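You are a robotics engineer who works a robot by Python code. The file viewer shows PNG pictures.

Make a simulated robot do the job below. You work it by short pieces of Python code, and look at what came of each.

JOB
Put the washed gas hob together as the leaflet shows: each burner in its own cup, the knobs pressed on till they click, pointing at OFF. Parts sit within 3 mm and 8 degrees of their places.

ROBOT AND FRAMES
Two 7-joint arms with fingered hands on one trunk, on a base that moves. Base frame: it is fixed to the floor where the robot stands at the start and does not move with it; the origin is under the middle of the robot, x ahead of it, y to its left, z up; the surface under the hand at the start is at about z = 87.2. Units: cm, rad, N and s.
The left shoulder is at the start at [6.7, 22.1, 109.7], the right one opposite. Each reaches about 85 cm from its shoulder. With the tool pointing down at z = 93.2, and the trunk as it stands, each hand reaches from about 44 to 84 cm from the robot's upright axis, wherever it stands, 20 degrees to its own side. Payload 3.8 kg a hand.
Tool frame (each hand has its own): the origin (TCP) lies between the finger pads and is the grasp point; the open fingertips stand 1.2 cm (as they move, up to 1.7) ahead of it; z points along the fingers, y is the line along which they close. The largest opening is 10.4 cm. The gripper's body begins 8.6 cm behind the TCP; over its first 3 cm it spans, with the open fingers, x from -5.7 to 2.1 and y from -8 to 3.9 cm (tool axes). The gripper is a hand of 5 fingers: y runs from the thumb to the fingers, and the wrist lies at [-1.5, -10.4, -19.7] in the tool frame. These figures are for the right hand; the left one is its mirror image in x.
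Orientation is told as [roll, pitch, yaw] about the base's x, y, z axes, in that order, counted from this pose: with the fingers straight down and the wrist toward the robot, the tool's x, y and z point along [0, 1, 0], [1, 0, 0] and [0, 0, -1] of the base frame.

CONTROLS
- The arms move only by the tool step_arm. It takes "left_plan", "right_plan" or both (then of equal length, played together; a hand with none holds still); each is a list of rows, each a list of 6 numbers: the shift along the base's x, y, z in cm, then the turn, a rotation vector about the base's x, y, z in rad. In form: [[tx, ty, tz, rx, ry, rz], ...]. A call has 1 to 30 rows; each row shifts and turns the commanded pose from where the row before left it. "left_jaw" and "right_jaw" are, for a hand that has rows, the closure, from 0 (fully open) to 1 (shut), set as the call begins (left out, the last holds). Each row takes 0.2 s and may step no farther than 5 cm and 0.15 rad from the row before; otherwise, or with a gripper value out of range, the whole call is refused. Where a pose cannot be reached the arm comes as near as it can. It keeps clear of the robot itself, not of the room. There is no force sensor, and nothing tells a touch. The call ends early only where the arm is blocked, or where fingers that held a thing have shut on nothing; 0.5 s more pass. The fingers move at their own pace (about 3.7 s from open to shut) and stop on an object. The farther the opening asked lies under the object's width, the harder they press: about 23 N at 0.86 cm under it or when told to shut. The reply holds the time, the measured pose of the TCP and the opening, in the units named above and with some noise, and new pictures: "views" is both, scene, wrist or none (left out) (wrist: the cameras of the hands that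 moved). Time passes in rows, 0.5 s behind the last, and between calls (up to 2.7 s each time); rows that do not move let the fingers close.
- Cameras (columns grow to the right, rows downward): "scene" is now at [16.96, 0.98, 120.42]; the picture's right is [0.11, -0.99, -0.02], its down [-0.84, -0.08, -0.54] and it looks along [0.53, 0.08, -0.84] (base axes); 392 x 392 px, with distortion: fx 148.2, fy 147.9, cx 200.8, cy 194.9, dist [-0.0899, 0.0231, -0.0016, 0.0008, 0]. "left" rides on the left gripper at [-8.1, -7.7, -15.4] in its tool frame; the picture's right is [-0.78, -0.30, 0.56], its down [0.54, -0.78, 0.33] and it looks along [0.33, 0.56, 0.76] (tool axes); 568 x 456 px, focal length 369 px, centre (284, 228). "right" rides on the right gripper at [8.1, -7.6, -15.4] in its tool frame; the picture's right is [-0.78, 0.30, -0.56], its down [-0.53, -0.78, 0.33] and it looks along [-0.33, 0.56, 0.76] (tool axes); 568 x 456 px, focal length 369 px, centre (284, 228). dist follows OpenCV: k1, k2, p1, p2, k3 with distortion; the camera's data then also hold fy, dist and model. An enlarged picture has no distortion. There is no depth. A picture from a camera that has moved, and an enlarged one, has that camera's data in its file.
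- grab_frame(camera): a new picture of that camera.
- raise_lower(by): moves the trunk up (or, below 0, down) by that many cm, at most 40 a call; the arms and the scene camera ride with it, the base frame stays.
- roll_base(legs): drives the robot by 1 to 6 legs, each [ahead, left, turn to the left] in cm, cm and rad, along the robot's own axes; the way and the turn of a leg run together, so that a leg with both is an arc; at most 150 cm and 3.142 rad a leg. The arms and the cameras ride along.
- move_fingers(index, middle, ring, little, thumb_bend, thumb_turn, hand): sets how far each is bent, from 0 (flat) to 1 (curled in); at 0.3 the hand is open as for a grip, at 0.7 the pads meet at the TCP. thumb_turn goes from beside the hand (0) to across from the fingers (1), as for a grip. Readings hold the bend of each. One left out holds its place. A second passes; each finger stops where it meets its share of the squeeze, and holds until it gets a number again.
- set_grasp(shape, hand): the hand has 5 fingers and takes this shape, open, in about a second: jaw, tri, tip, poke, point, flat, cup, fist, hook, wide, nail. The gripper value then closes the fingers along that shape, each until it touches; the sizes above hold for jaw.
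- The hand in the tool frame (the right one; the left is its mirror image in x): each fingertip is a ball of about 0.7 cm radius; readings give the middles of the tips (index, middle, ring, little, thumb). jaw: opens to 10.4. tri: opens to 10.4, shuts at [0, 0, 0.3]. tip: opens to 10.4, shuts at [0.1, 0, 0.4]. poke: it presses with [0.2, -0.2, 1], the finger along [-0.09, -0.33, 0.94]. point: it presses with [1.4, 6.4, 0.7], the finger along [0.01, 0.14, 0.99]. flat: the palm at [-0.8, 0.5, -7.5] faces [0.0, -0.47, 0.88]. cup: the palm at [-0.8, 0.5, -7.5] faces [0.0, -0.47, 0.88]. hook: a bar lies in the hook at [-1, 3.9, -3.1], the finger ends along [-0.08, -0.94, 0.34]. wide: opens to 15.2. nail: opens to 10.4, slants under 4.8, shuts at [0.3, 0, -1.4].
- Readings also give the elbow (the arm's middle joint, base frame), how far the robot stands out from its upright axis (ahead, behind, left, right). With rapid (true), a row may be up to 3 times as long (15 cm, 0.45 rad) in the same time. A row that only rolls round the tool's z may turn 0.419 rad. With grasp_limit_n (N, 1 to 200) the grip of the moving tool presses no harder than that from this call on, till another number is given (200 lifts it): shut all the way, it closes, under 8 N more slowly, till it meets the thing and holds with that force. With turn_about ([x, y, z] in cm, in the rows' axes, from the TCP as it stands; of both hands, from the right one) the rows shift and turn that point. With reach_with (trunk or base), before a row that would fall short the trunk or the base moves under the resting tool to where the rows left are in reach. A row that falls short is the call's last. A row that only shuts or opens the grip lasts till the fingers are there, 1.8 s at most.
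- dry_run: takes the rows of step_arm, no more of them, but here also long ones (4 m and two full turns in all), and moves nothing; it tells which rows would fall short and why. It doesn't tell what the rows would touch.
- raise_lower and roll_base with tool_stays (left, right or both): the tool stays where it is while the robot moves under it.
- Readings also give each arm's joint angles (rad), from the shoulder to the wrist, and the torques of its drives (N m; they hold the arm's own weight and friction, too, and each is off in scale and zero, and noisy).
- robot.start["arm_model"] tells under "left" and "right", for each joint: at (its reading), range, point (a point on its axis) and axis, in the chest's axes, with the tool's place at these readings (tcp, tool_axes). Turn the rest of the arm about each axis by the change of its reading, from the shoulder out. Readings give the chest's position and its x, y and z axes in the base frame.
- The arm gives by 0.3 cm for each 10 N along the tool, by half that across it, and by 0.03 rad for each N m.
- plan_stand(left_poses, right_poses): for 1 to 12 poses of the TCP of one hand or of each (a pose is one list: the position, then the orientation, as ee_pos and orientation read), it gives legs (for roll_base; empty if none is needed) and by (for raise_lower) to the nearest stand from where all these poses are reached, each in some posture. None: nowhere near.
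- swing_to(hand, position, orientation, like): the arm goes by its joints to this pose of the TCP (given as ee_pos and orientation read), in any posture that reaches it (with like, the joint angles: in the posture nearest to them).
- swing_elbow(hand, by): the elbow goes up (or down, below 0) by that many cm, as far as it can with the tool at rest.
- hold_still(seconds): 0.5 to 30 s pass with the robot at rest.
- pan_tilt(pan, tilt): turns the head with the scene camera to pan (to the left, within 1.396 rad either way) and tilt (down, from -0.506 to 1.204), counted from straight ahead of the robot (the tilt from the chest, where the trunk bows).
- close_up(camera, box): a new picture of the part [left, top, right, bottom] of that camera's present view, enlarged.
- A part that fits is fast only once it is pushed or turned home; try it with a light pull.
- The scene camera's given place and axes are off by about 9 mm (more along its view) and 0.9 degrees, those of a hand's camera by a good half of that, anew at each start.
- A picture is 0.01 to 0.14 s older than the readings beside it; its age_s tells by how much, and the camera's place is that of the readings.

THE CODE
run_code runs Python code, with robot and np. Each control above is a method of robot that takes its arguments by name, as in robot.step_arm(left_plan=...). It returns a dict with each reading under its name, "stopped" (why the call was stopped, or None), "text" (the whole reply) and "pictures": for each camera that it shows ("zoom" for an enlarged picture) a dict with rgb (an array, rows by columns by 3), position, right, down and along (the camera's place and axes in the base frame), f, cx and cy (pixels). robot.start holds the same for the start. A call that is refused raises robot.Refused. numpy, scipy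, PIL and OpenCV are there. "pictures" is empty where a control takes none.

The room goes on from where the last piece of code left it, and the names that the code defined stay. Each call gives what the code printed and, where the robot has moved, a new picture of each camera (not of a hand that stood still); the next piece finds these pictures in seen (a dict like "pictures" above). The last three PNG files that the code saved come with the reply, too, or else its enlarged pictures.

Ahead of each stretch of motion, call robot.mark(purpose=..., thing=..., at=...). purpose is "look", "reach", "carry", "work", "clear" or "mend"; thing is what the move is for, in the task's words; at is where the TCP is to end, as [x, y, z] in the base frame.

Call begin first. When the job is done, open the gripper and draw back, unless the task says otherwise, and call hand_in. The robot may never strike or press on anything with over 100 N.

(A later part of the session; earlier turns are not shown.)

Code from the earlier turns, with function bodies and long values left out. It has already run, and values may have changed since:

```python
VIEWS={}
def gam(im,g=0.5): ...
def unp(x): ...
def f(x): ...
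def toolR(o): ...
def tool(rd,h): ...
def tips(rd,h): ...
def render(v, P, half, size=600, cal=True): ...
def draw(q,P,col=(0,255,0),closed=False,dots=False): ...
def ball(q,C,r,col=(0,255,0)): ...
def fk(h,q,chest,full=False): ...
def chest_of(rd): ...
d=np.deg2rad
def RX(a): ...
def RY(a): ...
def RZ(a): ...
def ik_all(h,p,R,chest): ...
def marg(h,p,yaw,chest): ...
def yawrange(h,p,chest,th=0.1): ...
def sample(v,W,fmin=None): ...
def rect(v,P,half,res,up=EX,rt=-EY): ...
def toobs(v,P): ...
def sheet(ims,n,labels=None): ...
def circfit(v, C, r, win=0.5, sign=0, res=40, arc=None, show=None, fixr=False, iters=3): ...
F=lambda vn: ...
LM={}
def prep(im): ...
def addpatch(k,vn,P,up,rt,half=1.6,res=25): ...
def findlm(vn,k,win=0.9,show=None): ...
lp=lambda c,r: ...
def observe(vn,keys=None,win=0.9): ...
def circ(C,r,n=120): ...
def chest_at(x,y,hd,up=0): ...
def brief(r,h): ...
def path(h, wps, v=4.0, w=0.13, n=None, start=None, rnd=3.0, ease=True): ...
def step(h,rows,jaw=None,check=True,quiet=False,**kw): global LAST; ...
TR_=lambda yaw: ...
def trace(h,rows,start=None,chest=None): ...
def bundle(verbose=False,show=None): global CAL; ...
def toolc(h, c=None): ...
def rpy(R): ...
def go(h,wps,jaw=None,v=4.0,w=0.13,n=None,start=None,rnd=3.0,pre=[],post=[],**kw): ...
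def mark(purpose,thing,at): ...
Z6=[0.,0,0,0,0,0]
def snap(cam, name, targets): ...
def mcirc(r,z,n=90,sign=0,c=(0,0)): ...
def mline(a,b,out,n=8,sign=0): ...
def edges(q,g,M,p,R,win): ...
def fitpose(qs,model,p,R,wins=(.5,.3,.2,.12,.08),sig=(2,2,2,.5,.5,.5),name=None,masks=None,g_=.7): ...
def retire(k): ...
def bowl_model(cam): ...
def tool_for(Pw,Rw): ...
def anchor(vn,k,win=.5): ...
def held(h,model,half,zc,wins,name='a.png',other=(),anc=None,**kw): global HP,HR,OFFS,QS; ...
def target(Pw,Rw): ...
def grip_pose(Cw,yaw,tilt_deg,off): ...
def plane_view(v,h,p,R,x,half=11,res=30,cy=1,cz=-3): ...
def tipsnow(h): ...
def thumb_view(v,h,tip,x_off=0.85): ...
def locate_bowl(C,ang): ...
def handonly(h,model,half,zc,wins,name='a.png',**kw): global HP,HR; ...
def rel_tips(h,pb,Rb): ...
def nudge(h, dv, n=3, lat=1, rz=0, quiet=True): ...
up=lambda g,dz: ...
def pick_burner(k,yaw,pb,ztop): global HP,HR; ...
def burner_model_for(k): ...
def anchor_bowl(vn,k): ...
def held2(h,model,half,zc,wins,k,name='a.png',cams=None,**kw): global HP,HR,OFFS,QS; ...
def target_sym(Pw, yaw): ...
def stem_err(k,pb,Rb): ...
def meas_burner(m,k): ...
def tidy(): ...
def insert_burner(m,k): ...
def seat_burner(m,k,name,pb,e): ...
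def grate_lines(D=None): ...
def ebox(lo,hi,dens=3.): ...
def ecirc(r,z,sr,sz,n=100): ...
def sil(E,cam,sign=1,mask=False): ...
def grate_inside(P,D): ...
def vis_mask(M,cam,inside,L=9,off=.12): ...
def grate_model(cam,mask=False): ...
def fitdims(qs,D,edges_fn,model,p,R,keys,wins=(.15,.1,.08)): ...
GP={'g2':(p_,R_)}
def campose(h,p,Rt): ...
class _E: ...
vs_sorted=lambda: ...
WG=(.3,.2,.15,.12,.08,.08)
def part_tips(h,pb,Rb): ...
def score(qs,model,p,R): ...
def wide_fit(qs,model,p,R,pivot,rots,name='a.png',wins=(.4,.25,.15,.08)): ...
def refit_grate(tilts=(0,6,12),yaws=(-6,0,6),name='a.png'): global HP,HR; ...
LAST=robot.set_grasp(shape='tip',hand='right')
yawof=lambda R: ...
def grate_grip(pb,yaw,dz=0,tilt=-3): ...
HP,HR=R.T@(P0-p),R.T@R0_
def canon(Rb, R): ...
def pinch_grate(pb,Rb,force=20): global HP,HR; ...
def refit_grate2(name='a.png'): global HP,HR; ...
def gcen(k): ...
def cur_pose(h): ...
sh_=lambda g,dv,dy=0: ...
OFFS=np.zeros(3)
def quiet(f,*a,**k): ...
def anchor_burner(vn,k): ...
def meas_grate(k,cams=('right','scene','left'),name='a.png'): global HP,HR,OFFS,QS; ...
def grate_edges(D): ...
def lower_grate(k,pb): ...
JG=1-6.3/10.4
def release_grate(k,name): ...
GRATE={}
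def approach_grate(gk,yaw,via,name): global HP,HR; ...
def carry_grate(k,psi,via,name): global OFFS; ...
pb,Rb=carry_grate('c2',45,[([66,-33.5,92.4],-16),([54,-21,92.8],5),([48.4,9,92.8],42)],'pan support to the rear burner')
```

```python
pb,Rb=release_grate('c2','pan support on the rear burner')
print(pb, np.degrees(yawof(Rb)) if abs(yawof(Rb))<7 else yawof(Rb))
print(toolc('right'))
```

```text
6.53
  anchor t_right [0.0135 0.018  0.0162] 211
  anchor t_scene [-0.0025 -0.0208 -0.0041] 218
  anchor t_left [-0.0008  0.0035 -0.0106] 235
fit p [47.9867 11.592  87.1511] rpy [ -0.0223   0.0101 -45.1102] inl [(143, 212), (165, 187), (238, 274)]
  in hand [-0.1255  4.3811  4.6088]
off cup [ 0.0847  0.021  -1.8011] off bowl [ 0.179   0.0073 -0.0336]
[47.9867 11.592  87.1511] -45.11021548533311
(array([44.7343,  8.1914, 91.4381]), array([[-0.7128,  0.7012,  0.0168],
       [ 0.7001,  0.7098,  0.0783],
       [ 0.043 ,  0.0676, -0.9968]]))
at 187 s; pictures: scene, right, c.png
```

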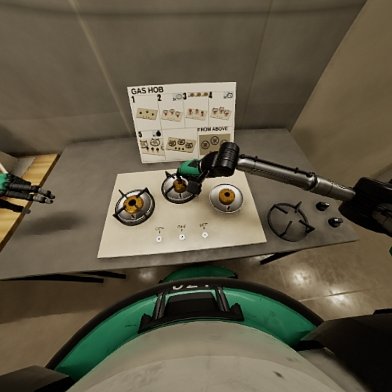

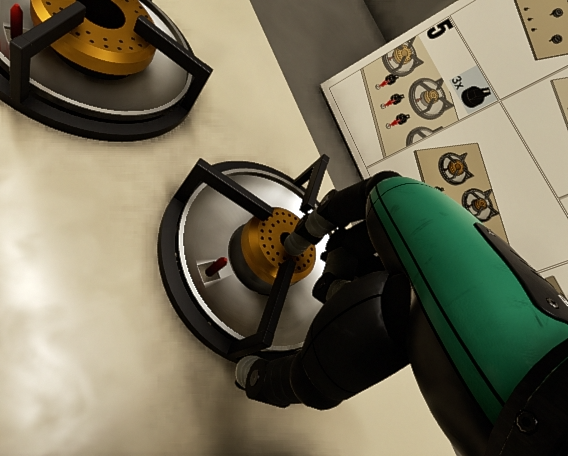

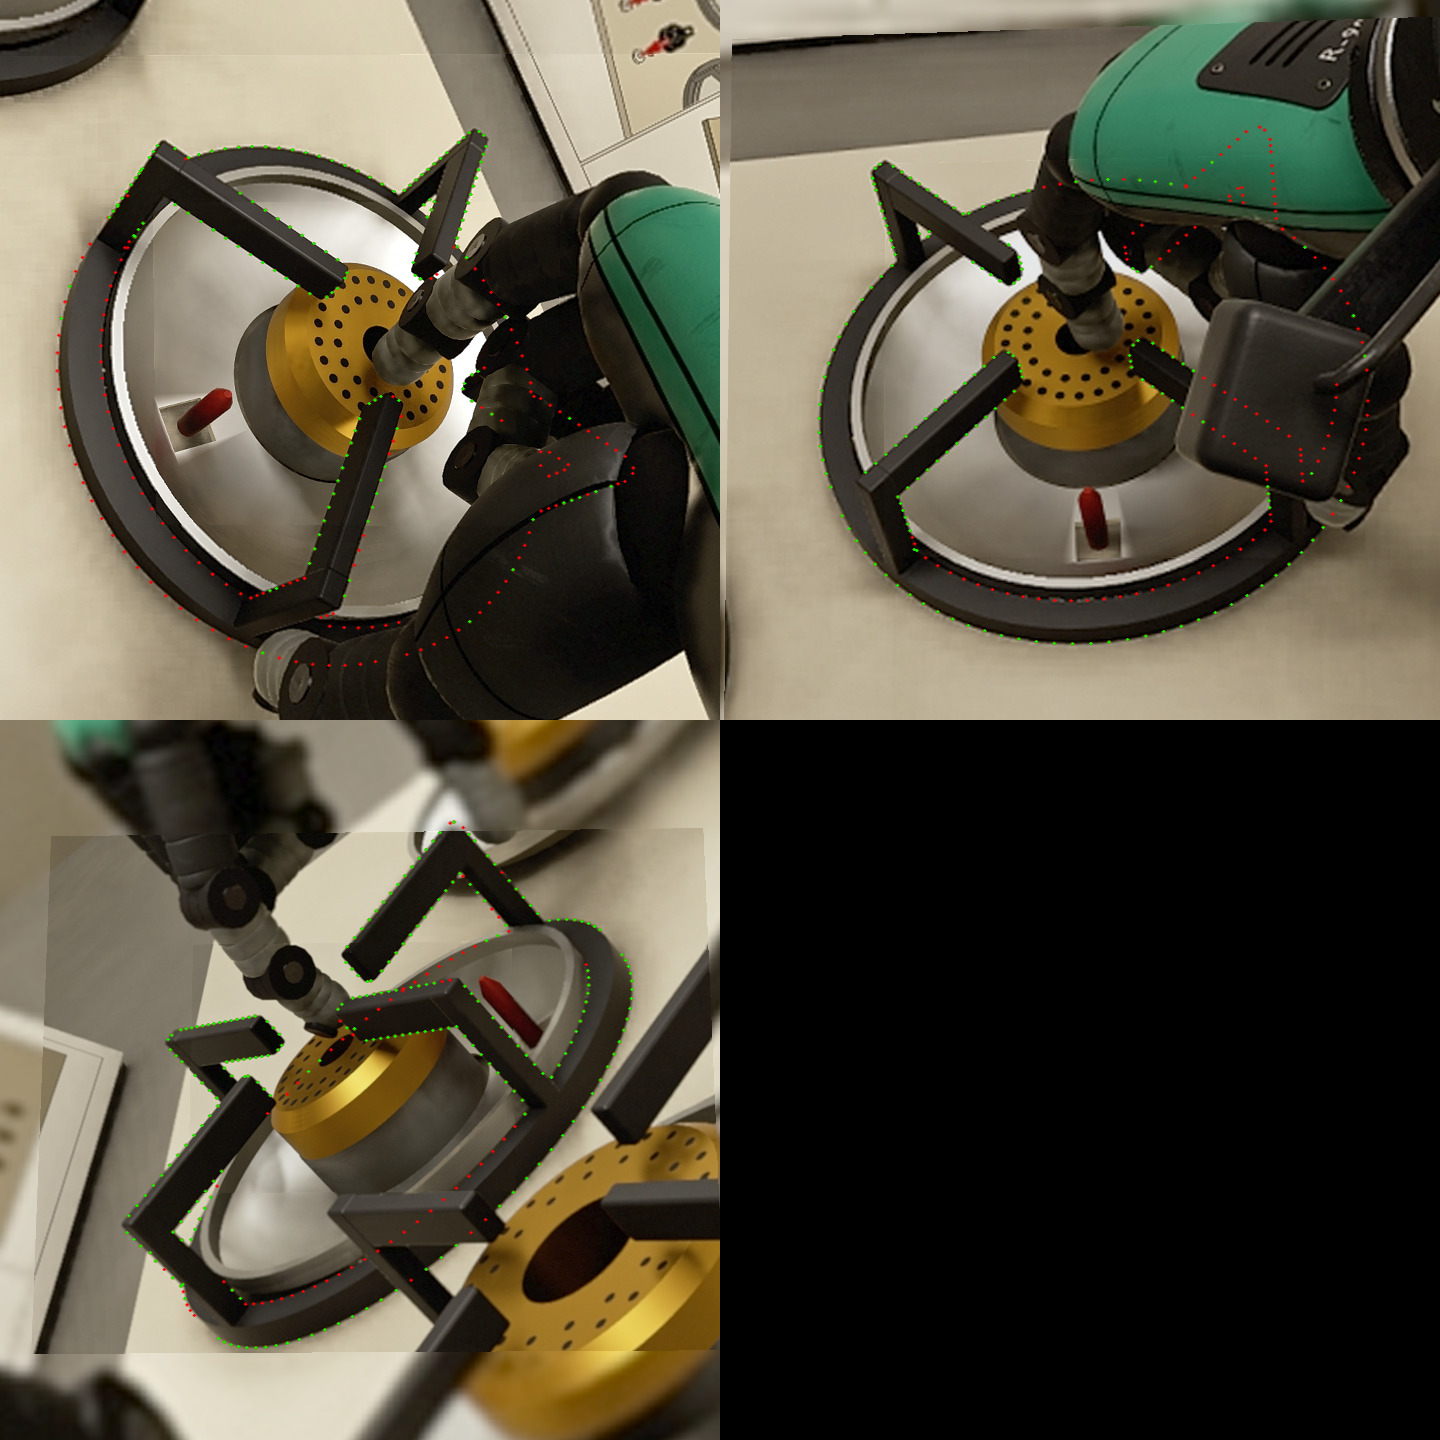

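```python
import inspect
pb,Rb=approach_grate('g1',135,[([44,4,96],55),([41,-18,96],105)],'near pan support')
```

```text
15 [1.8469 3.1692 1.9925 0.0103 0.0072 0.1255]
0.50@36 0.46@32 0.46@28 0.47@32 0.50@40 0.54@44 0.59@56 0.66@68 0.72@80 0.68@88 0.62@92 0.54@92 0.45@92 0.39@92 0.45@96
t 190.4 stopped None | base [1.61, 7.94, 0.003] chest [0.59, 8.0, 124.88]
right [33.36, -29.8, 92.77] [ -0.06  -2.75 135.16] gap 6.53 tip [0.45, 0.93, 0.95, 0.96, 0.44, 1.0]
  tips [[0.06, 3.79, 0.42], [-0.93, -0.42, -4.75], [-2.44, -0.73, -5.51], [-3.62, -0.85, -6.18], [-0.01, -4.01, 0.24]]
  q [0.822, 1.391, -1.04, 1.674, 2.005, -1.695, -2.131] tq [9.18, 5.9, 9.94, 2.0, 0.37, -0.49, 0.06] elbow [11.02, -42.45, 120.35]
["right joints allow a turn about the tool's z of: [1.92, -1.222]"]
fit p [ 29.884  -26.3067  85.8827] rpy [-0.008  -0.0873 45.0157] inl [(210, 239)]
  in hand [-0.1238  4.611   6.9976]
  tips in part: [[-0.2, -1.14, 6.53], [0.8, -5.59, 11.49], [-0.09, -8.94, 6.33]]
[-0.0152  0.105  -0.1114]
at 190 s; pictures: scene, right, a.png
```

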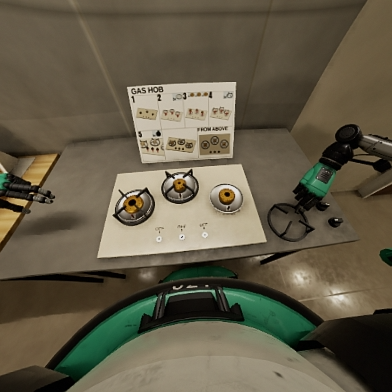

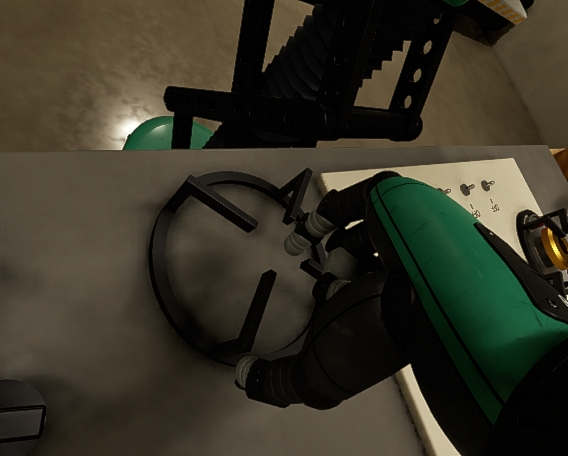

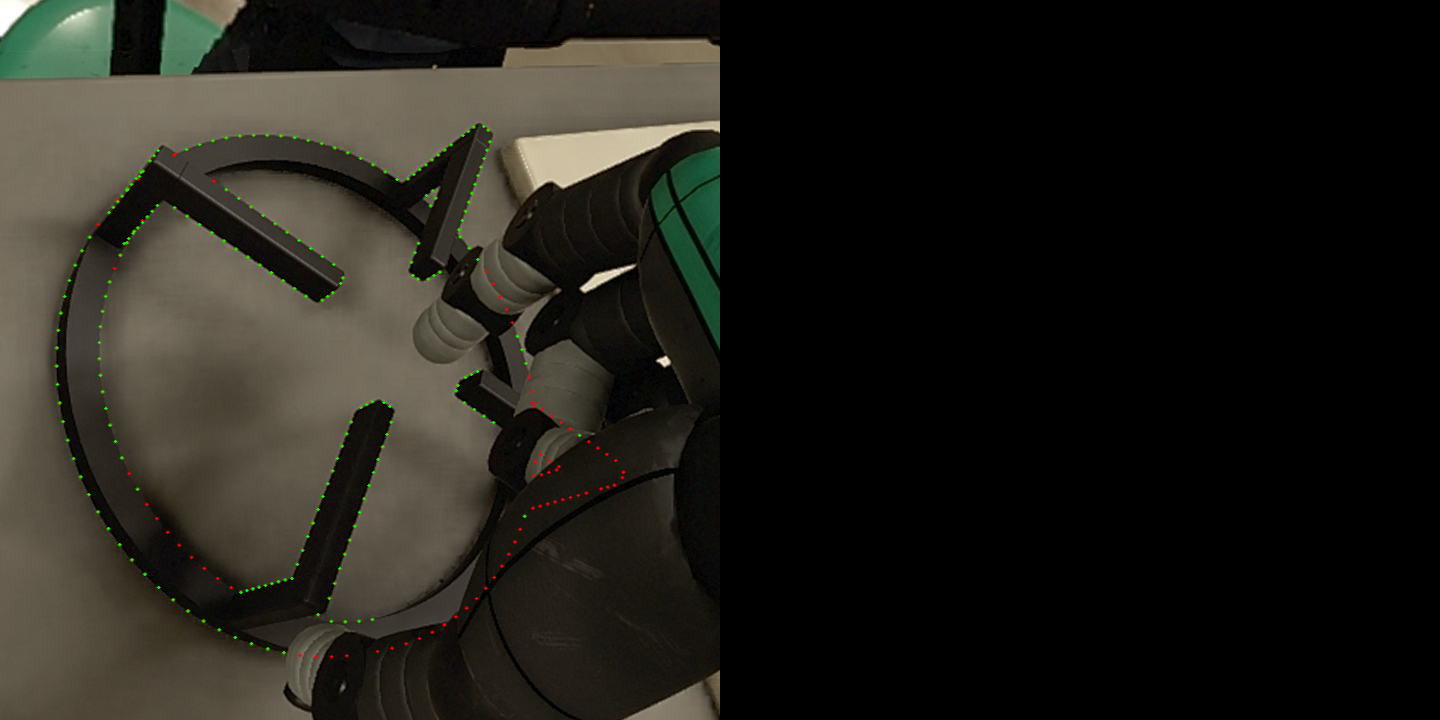

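```python
pb,Rb=pinch_grate(pb,Rb)
```

```text
toolc [ 33.2873 -29.4601  90.4164] [  0.366   -3.1101 135.1069] err [0.0101 0.1954 0.1015]
fit p [ 29.8628 -26.2467  85.9999] rpy [-0.0974 -0.003  44.9213] inl [(205, 230)]
  in hand [0.1107 4.4475 4.6655]
  tips in part: [[0.08, -0.89, 4.2], [1.12, -5.38, 9.12], [0.18, -8.69, 3.94]]
[-0.086  -0.0966 -0.123 ]
t 193.4 stopped None | base [1.61, 7.94, 0.003] chest [0.58, 8.0, 124.88]
right [33.3, -29.56, 90.21] [  0.34  -3.09 135.05] gap 4.38 tip [0.54, 0.96, 0.98, 0.99, 0.55, 1.0]
  tips [[0.02, 2.82, 0.42], [-0.92, -0.35, -5.27], [-2.55, -0.69, -6.01], [-3.6, -0.67, -6.54], [0.1, -3.28, 0.31]]
  q [0.792, 1.353, -1.058, 1.639, 1.977, -1.663, -2.149] tq [8.45, 5.94, 9.87, 2.92, 0.53, -0.52, -0.01] elbow [11.48, -42.06, 119.42]
["right joints allow a turn about the tool's z of: [1.92, -1.222]"]
fit p [ 29.7418 -26.3734  85.9061] rpy [ 0.0875  0.0312 45.041 ] inl [(201, 230)]
  in hand [0.0104 4.4872 4.5944]
  tips in part: [[0.01, -1.89, 4.08], [0.99, -5.36, 9.59], [-0.05, -7.99, 3.86]]
at 193 s; pictures: scene, right, a.png
```

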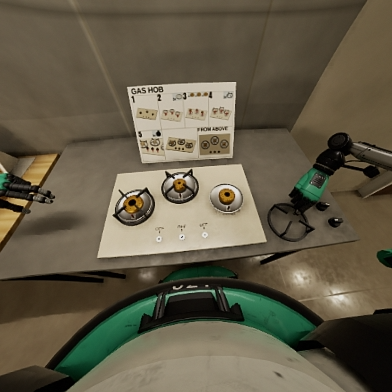

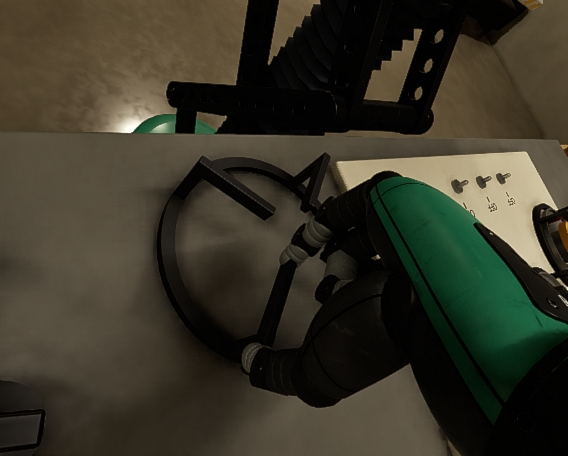

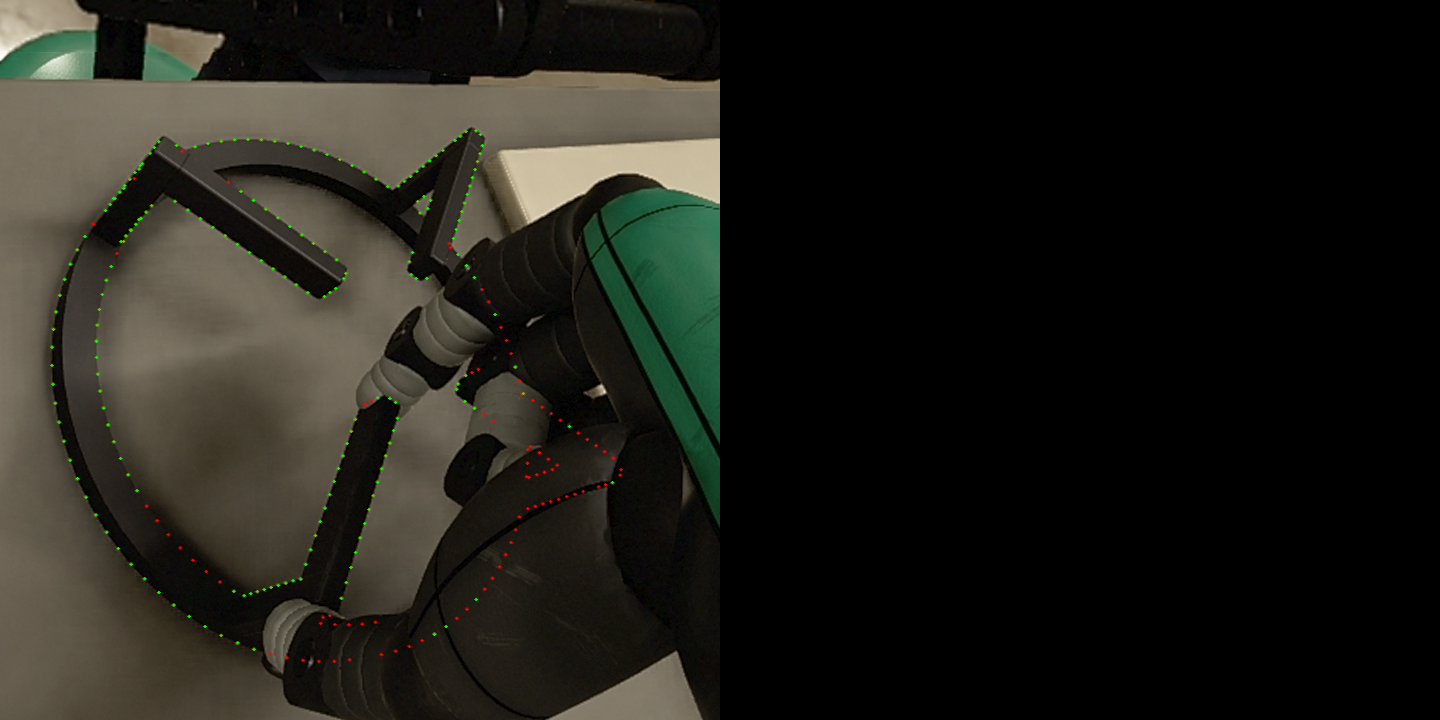

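```python
pb,Rb=carry_grate('c3',135,[([32,-22,91.8],135)],'pan support to the right burner')
```

```text
fit p [ 30.0223 -26.3225  87.2401] rpy [-1.2131 -0.3555 44.5404] inl [(197, 229)]
in hand [-0.0507  4.4555  4.7302]
  tips in part: [[-0.01, -1.95, 4.18], [1.0, -5.36, 10.25], [0.06, -7.97, 3.82]]
lowest ring point 87.0768166272027
12
0.43@96 0.38@92 0.41@96 0.43@96 0.45@96 0.50@100 0.52@100 0.53@100 0.54@100 0.54@100 0.55@100 0.56@100
t 197.4 stopped None | base [1.61, 7.94, 0.003] chest [0.58, 7.96, 124.91]
right [44.42, -8.56, 94.25] [  0.4   -4.01 135.28] gap 4.24 tip [0.53, 1.0, 1.0, 1.0, 0.55, 1.0]
  tips [[0.02, 2.82, 0.42], [-0.9, -0.14, -5.9], [-2.57, -0.55, -6.51], [-3.77, -0.57, -7.1], [0.0, -3.21, 0.33]]
  q [1.077, 0.737, -1.108, 1.426, 1.876, -1.716, -1.705] tq [15.37, 2.08, 11.13, 4.91, 0.89, -0.2, 0.02] elbow [25.38, -31.82, 113.6]
["right joints allow a turn about the tool's z of: [4.189, -1.571]"]
  anchor t_right [ 0.0499 -0.0148 -0.0214] 270
  anchor t_scene [-0.0121  0.009  -0.01  ] 254
  anchor t_left [-0.0581 -0.0173  0.0249] 233
fit p [41.0272 -5.3804 89.7662] rpy [-0.146   0.8677 44.7255] inl [(106, 223), (253, 281), (231, 255)]
  in hand [0.0596 4.3686 4.6151]
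off cup [0.1185 0.0424 0.8137] off bowl [0.1475 0.0601 2.5866]
  anchor t_right [0.047  0.0281 0.0144] 241
  anchor t_scene [-0.0117 -0.0048 -0.0059] 264
  anchor t_left [-0.0642 -0.0221  0.0386] 287
fit p [40.82   -5.3672 88.7187] rpy [-0.275  -1.3582 46.4439] inl [(108, 223), (235, 267), (229, 247)]
  in hand [0.     4.3686 4.6369]
off cup [-0.0887  0.0557 -0.2337] off bowl [-0.0597  0.0734  1.5391]
  anchor t_right [ 0.107  -0.0793 -0.0938] 179
  anchor t_scene [-0.0101  0.0002 -0.0063] 252
  anchor t_left [-0.0609 -0.0217  0.0394] 228
fit p [40.7916 -5.5707 87.2697] rpy [-0.0102 -0.2369 45.4168] inl [(125, 203), (224, 247), (193, 256)]
  in hand [0.0352 4.4149 4.7013]
off cup [-0.1171 -0.1478 -1.6828] off bowl [-0.0881 -0.1301  0.0901]
at 200 s; pictures: scene, right, b.png, a.png
```

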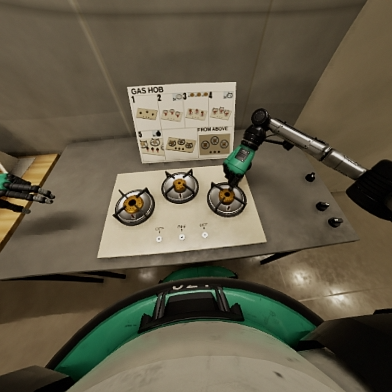

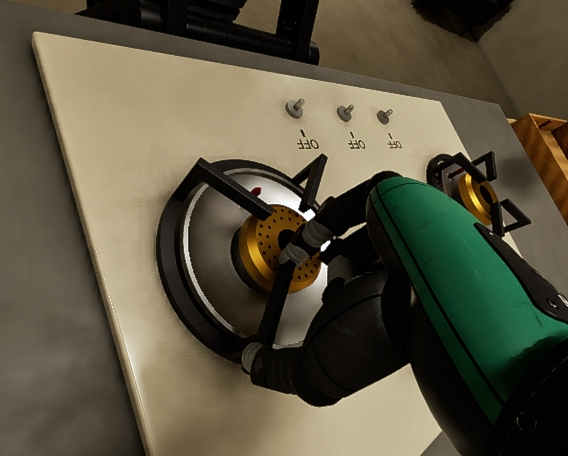

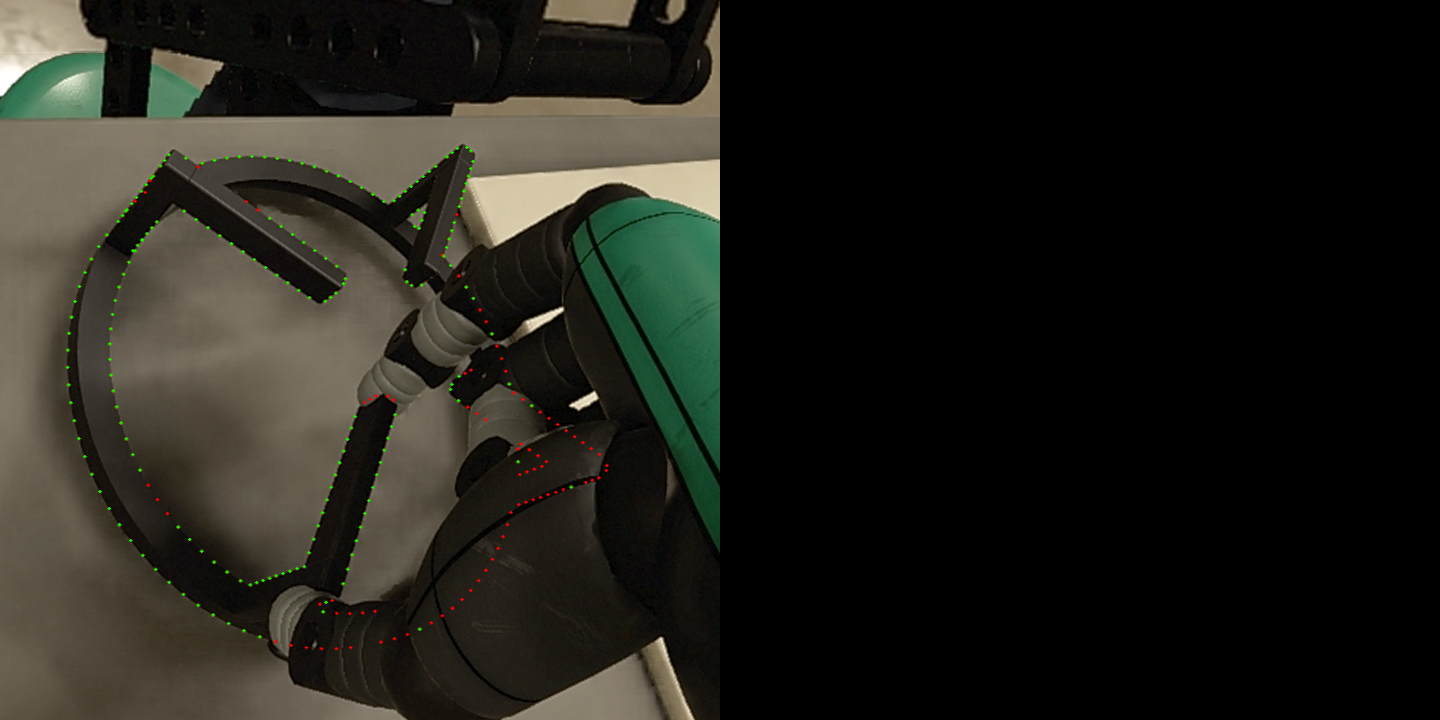

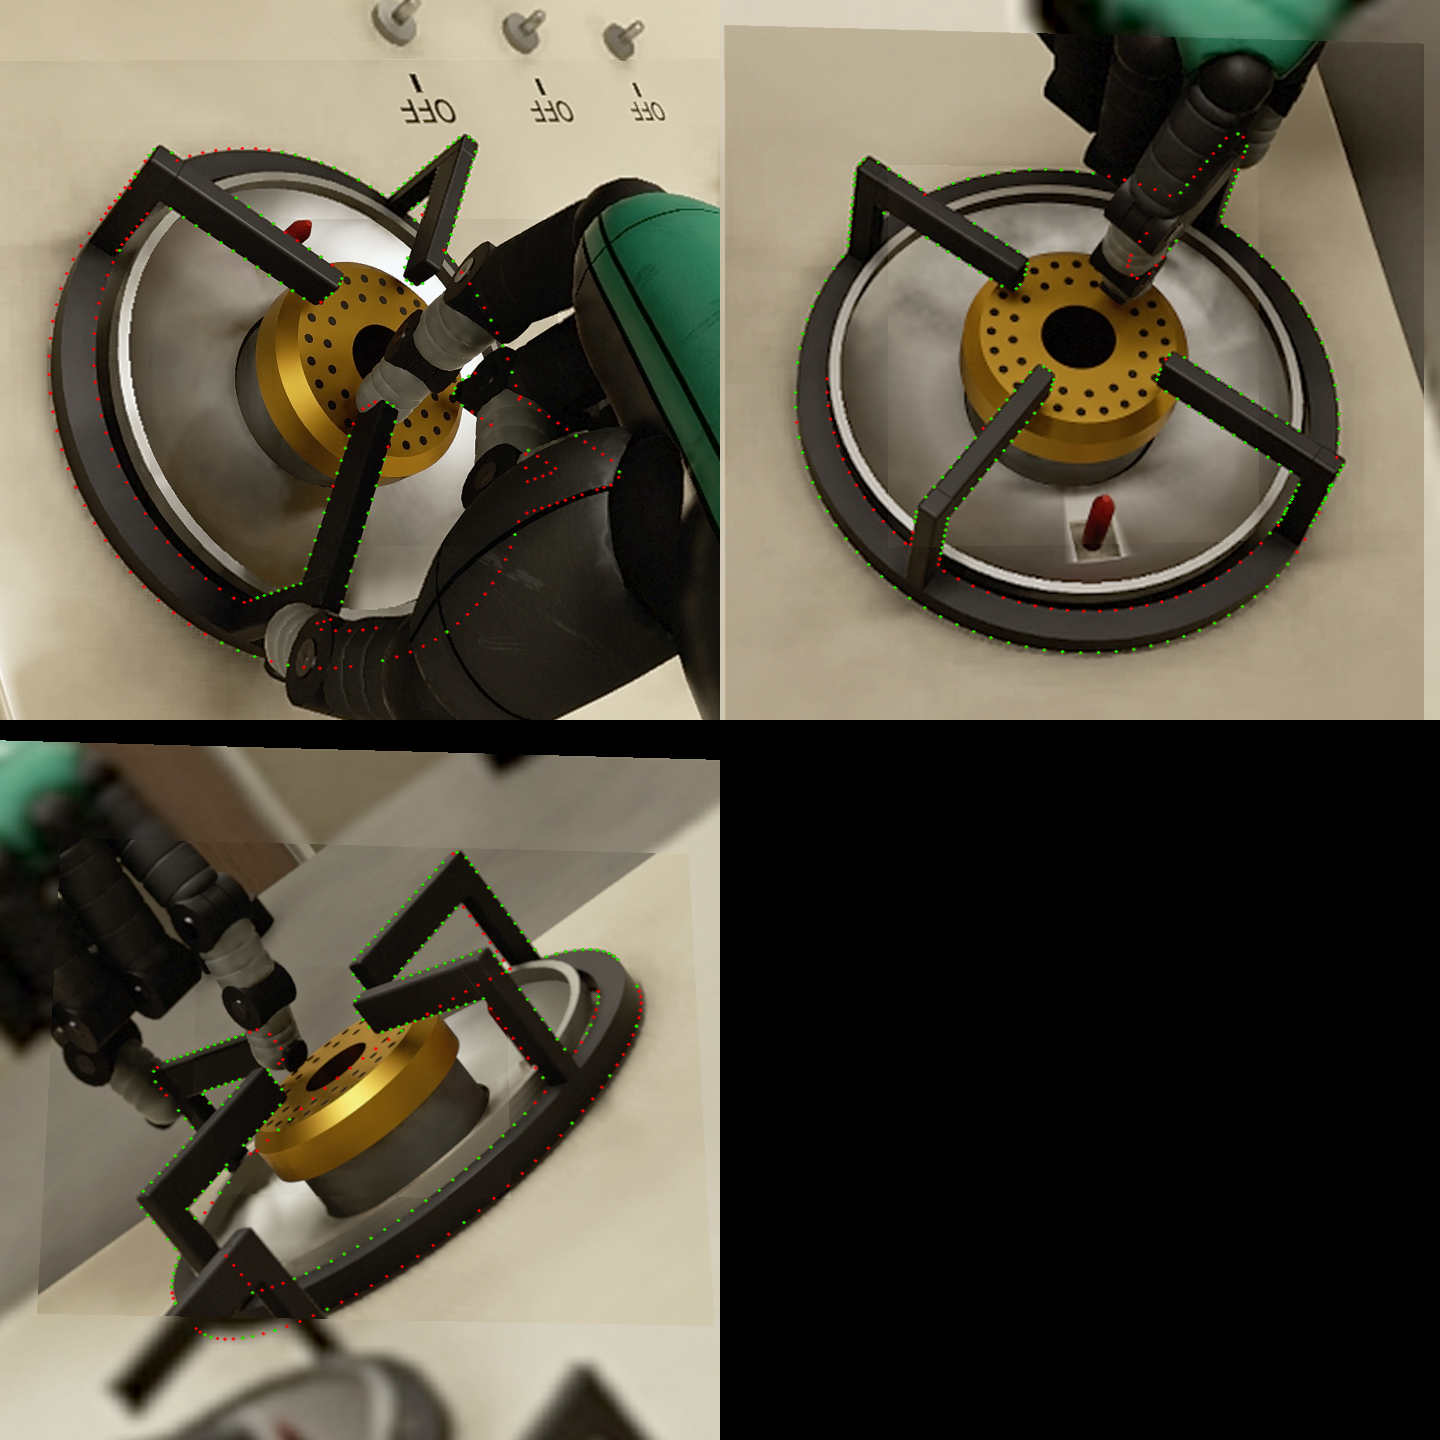

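```python
SP={'p1':np.array([27.8,19.0,88.]),'p2':np.array([27.8,11.5,88.]),'p3':np.array([27.8,4.0,88.])}
snap('right','r7',[(SP[k],2.2) for k in SP]+[(LM[k]['P'],2.5) for k in ('off1','off2','off3')])
e=gcen('c3')-pb[:2]; nudge('right',[e[0]*.9,e[1]*.9,-.03],1,1); pb,Rb=meas_grate('c3')
```

```text
  anchor t_right [ 0.0852  0.0147 -0.0046] 228
  anchor t_scene [-0.009   0.0042 -0.0067] 257
  anchor t_left [-0.0608 -0.021   0.0369] 222
fit p [40.8559 -5.4821 87.1996] rpy [ 0.0223 -0.1385 45.3135] inl [(128, 200), (225, 243), (225, 261)]
  in hand [0.0403 4.385  4.6655]
off cup [-0.0528 -0.0593 -1.7528] off bowl [-0.0239 -0.0416  0.02  ]
at 201 s; pictures: scene, a.png
```

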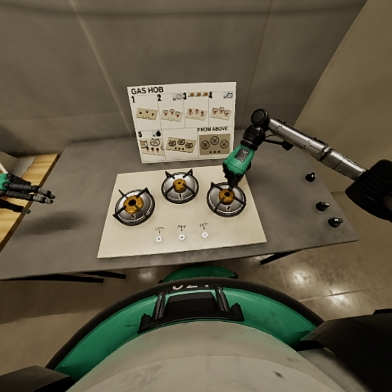

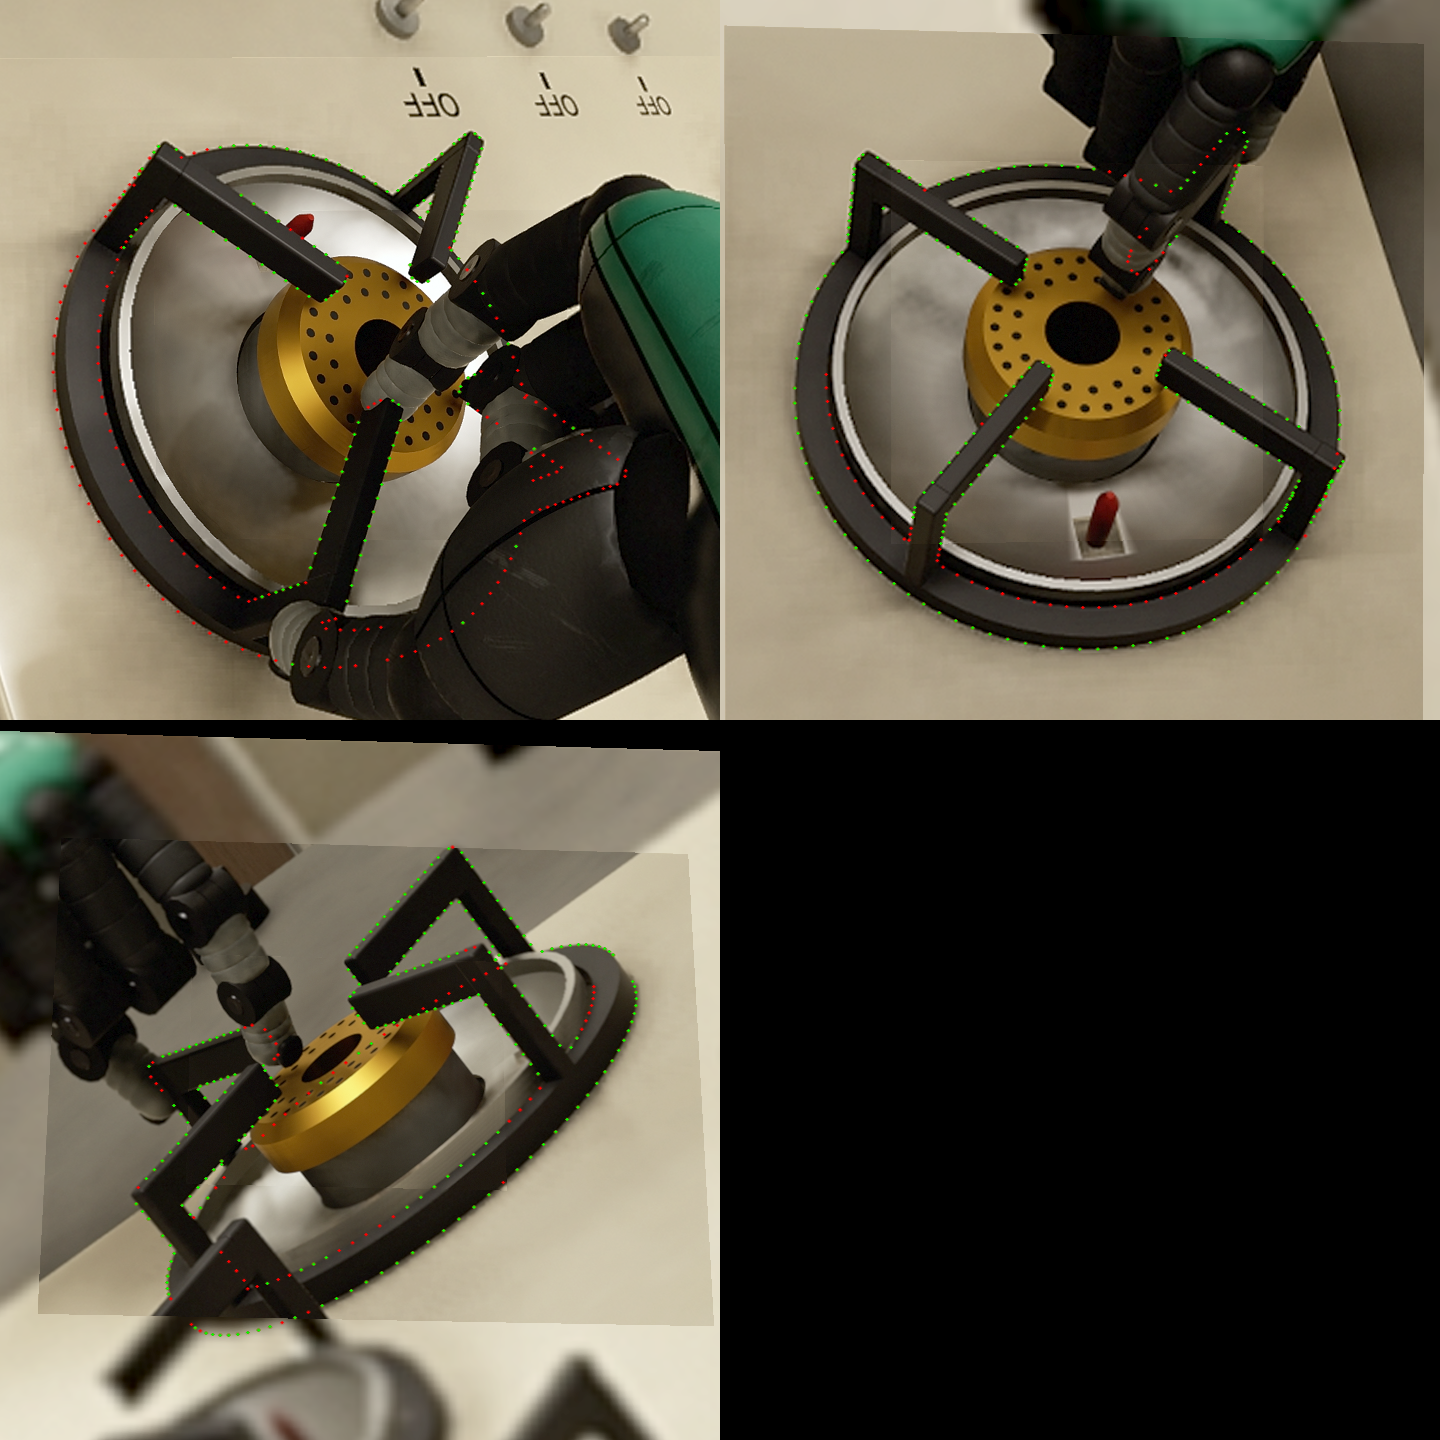

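```python
pb,Rb=release_grate('c3','pan support on the right burner')
KP={'k1':np.array([27.1,-41.7,86.]),'k2':np.array([33.8,-40.5,86.]),'k3':np.array([47.8,-43.2,86.])}
snap('scene','s7',[(KP[k]+[0,0,1.3],3.2) for k in KP]+[(SP[k],2.2) for k in SP]+[(LM[k]['P'],2.5) for k in ('off1','off2','off3')])
snap('left','l7',[(SP[k],2.2) for k in SP]+[(LM[k]['P'],2.5) for k in ('off1','off2','off3')]+[(KP[k]+[0,0,1.3],3.2) for k in KP])
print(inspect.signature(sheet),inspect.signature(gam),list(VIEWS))
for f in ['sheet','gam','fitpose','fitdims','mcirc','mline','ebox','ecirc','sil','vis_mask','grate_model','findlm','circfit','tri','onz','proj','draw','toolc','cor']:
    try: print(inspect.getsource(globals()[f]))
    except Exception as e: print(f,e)
```

```text
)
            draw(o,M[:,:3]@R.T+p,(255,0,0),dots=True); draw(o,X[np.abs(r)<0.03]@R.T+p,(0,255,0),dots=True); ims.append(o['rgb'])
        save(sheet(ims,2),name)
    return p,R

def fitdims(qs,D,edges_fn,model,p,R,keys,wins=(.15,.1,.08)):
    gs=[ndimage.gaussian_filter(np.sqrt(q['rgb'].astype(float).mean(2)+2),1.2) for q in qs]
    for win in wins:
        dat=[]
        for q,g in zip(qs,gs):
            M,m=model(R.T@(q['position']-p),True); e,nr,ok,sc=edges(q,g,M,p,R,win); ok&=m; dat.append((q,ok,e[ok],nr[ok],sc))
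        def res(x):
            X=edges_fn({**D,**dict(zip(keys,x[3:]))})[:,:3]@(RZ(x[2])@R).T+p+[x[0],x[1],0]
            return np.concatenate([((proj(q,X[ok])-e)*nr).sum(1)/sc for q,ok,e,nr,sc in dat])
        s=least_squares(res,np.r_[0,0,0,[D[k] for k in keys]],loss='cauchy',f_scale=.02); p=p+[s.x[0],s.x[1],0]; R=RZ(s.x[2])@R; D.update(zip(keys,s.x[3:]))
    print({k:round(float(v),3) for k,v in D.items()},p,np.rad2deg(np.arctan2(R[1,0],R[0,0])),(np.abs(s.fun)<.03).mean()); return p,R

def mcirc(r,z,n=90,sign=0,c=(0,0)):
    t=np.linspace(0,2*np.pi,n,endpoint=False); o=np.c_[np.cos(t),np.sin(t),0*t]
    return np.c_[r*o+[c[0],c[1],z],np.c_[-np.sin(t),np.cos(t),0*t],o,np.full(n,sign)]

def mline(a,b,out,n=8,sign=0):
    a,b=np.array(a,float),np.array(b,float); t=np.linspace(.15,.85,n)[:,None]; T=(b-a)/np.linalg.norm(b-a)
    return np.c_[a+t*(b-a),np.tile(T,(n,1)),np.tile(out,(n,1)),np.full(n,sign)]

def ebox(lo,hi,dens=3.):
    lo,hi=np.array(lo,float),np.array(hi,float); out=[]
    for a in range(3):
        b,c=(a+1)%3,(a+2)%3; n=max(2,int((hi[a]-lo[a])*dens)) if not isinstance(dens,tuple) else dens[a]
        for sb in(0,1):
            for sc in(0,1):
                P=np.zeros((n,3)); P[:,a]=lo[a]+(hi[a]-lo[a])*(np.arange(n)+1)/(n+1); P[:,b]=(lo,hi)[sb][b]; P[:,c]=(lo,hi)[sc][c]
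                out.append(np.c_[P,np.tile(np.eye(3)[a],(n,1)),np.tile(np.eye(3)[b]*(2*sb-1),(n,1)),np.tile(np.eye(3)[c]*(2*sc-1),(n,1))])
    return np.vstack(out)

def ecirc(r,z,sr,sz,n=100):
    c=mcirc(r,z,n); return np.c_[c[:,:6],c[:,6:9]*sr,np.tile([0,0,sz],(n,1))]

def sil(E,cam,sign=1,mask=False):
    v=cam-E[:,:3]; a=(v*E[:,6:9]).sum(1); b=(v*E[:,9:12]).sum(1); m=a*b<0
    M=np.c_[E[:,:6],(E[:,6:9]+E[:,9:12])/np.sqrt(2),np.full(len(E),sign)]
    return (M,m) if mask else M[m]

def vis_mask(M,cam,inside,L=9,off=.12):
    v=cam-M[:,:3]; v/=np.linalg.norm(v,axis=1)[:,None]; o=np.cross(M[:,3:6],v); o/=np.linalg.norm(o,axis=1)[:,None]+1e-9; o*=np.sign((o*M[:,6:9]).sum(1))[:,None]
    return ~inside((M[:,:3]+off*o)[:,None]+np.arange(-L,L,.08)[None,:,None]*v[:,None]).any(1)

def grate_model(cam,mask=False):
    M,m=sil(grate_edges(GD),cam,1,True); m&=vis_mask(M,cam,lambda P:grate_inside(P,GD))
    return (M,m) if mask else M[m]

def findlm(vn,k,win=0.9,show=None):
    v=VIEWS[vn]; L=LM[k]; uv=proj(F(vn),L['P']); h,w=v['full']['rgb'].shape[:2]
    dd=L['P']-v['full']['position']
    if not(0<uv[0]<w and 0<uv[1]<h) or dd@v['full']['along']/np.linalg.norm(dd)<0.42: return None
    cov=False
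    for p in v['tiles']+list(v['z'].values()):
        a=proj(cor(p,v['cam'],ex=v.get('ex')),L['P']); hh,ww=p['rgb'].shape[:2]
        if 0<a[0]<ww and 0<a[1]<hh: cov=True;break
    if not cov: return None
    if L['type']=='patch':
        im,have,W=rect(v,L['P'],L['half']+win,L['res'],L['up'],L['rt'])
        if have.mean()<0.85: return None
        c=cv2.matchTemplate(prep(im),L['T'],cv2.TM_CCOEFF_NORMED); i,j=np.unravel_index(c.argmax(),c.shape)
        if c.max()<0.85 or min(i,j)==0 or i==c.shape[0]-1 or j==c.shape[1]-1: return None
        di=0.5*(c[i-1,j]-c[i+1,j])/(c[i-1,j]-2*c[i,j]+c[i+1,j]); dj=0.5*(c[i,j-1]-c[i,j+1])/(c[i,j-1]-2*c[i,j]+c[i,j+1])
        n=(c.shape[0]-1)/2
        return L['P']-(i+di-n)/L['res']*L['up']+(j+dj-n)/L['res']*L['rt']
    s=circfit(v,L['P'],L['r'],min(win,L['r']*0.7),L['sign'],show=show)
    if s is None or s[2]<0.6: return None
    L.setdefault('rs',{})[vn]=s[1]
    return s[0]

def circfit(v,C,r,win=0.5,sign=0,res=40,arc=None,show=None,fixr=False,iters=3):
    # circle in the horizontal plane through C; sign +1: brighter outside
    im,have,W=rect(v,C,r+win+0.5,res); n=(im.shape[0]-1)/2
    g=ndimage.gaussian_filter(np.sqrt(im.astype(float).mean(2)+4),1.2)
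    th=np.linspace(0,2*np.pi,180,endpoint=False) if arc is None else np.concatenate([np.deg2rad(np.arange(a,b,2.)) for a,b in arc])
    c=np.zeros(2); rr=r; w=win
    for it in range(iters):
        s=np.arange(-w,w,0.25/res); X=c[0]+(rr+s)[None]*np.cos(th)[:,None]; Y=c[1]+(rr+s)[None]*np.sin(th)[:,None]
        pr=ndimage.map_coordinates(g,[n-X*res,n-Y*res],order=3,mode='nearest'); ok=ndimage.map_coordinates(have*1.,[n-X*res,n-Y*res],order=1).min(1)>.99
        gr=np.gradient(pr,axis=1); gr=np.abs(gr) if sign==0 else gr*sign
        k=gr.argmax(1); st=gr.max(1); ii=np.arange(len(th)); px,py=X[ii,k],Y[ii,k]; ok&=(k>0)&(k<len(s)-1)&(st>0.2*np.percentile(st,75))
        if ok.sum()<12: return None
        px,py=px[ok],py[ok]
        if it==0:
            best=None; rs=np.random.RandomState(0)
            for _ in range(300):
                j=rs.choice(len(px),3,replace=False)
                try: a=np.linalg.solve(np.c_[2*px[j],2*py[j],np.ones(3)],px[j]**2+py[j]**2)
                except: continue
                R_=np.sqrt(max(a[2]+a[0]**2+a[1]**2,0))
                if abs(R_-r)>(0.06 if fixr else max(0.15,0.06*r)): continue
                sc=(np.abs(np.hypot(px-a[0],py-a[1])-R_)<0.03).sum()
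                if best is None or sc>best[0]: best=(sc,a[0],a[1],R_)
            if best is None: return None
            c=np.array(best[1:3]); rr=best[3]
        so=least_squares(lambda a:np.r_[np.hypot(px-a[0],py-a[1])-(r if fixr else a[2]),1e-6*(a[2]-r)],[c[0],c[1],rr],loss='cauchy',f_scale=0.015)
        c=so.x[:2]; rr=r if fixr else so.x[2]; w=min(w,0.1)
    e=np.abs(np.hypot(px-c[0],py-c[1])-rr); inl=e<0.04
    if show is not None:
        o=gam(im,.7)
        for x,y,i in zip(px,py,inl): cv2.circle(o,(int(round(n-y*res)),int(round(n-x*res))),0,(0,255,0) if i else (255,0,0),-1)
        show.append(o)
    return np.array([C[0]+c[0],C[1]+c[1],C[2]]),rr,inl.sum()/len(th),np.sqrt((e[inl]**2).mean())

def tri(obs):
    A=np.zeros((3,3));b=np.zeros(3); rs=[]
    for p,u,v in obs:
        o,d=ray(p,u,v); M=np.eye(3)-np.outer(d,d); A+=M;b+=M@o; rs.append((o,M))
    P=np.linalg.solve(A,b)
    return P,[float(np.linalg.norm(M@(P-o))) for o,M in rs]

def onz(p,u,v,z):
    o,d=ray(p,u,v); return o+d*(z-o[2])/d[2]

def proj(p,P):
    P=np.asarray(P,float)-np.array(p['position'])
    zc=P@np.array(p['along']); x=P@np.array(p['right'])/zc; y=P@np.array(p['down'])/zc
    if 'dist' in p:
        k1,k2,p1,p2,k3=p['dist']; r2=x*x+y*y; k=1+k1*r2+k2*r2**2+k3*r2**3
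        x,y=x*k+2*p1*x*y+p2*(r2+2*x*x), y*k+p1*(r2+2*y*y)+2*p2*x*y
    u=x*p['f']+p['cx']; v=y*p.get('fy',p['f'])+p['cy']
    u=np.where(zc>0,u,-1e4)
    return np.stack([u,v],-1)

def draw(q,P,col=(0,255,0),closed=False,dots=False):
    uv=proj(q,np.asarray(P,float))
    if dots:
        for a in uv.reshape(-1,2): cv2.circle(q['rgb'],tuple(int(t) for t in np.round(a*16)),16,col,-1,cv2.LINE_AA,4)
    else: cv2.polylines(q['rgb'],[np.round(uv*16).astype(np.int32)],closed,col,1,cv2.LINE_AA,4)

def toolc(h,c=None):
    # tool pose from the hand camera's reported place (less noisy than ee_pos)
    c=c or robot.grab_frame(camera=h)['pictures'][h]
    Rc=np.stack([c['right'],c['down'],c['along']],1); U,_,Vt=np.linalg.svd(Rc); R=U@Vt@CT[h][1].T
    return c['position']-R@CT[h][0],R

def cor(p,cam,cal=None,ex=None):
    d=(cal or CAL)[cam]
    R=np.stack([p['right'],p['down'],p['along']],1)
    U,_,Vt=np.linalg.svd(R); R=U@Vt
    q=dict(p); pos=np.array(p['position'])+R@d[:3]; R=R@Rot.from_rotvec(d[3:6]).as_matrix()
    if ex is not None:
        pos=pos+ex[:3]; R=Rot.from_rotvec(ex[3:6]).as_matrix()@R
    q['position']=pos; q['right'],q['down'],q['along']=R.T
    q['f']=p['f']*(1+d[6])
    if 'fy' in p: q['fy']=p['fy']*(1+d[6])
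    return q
at 203 s; pictures: scene, right, c.png
```

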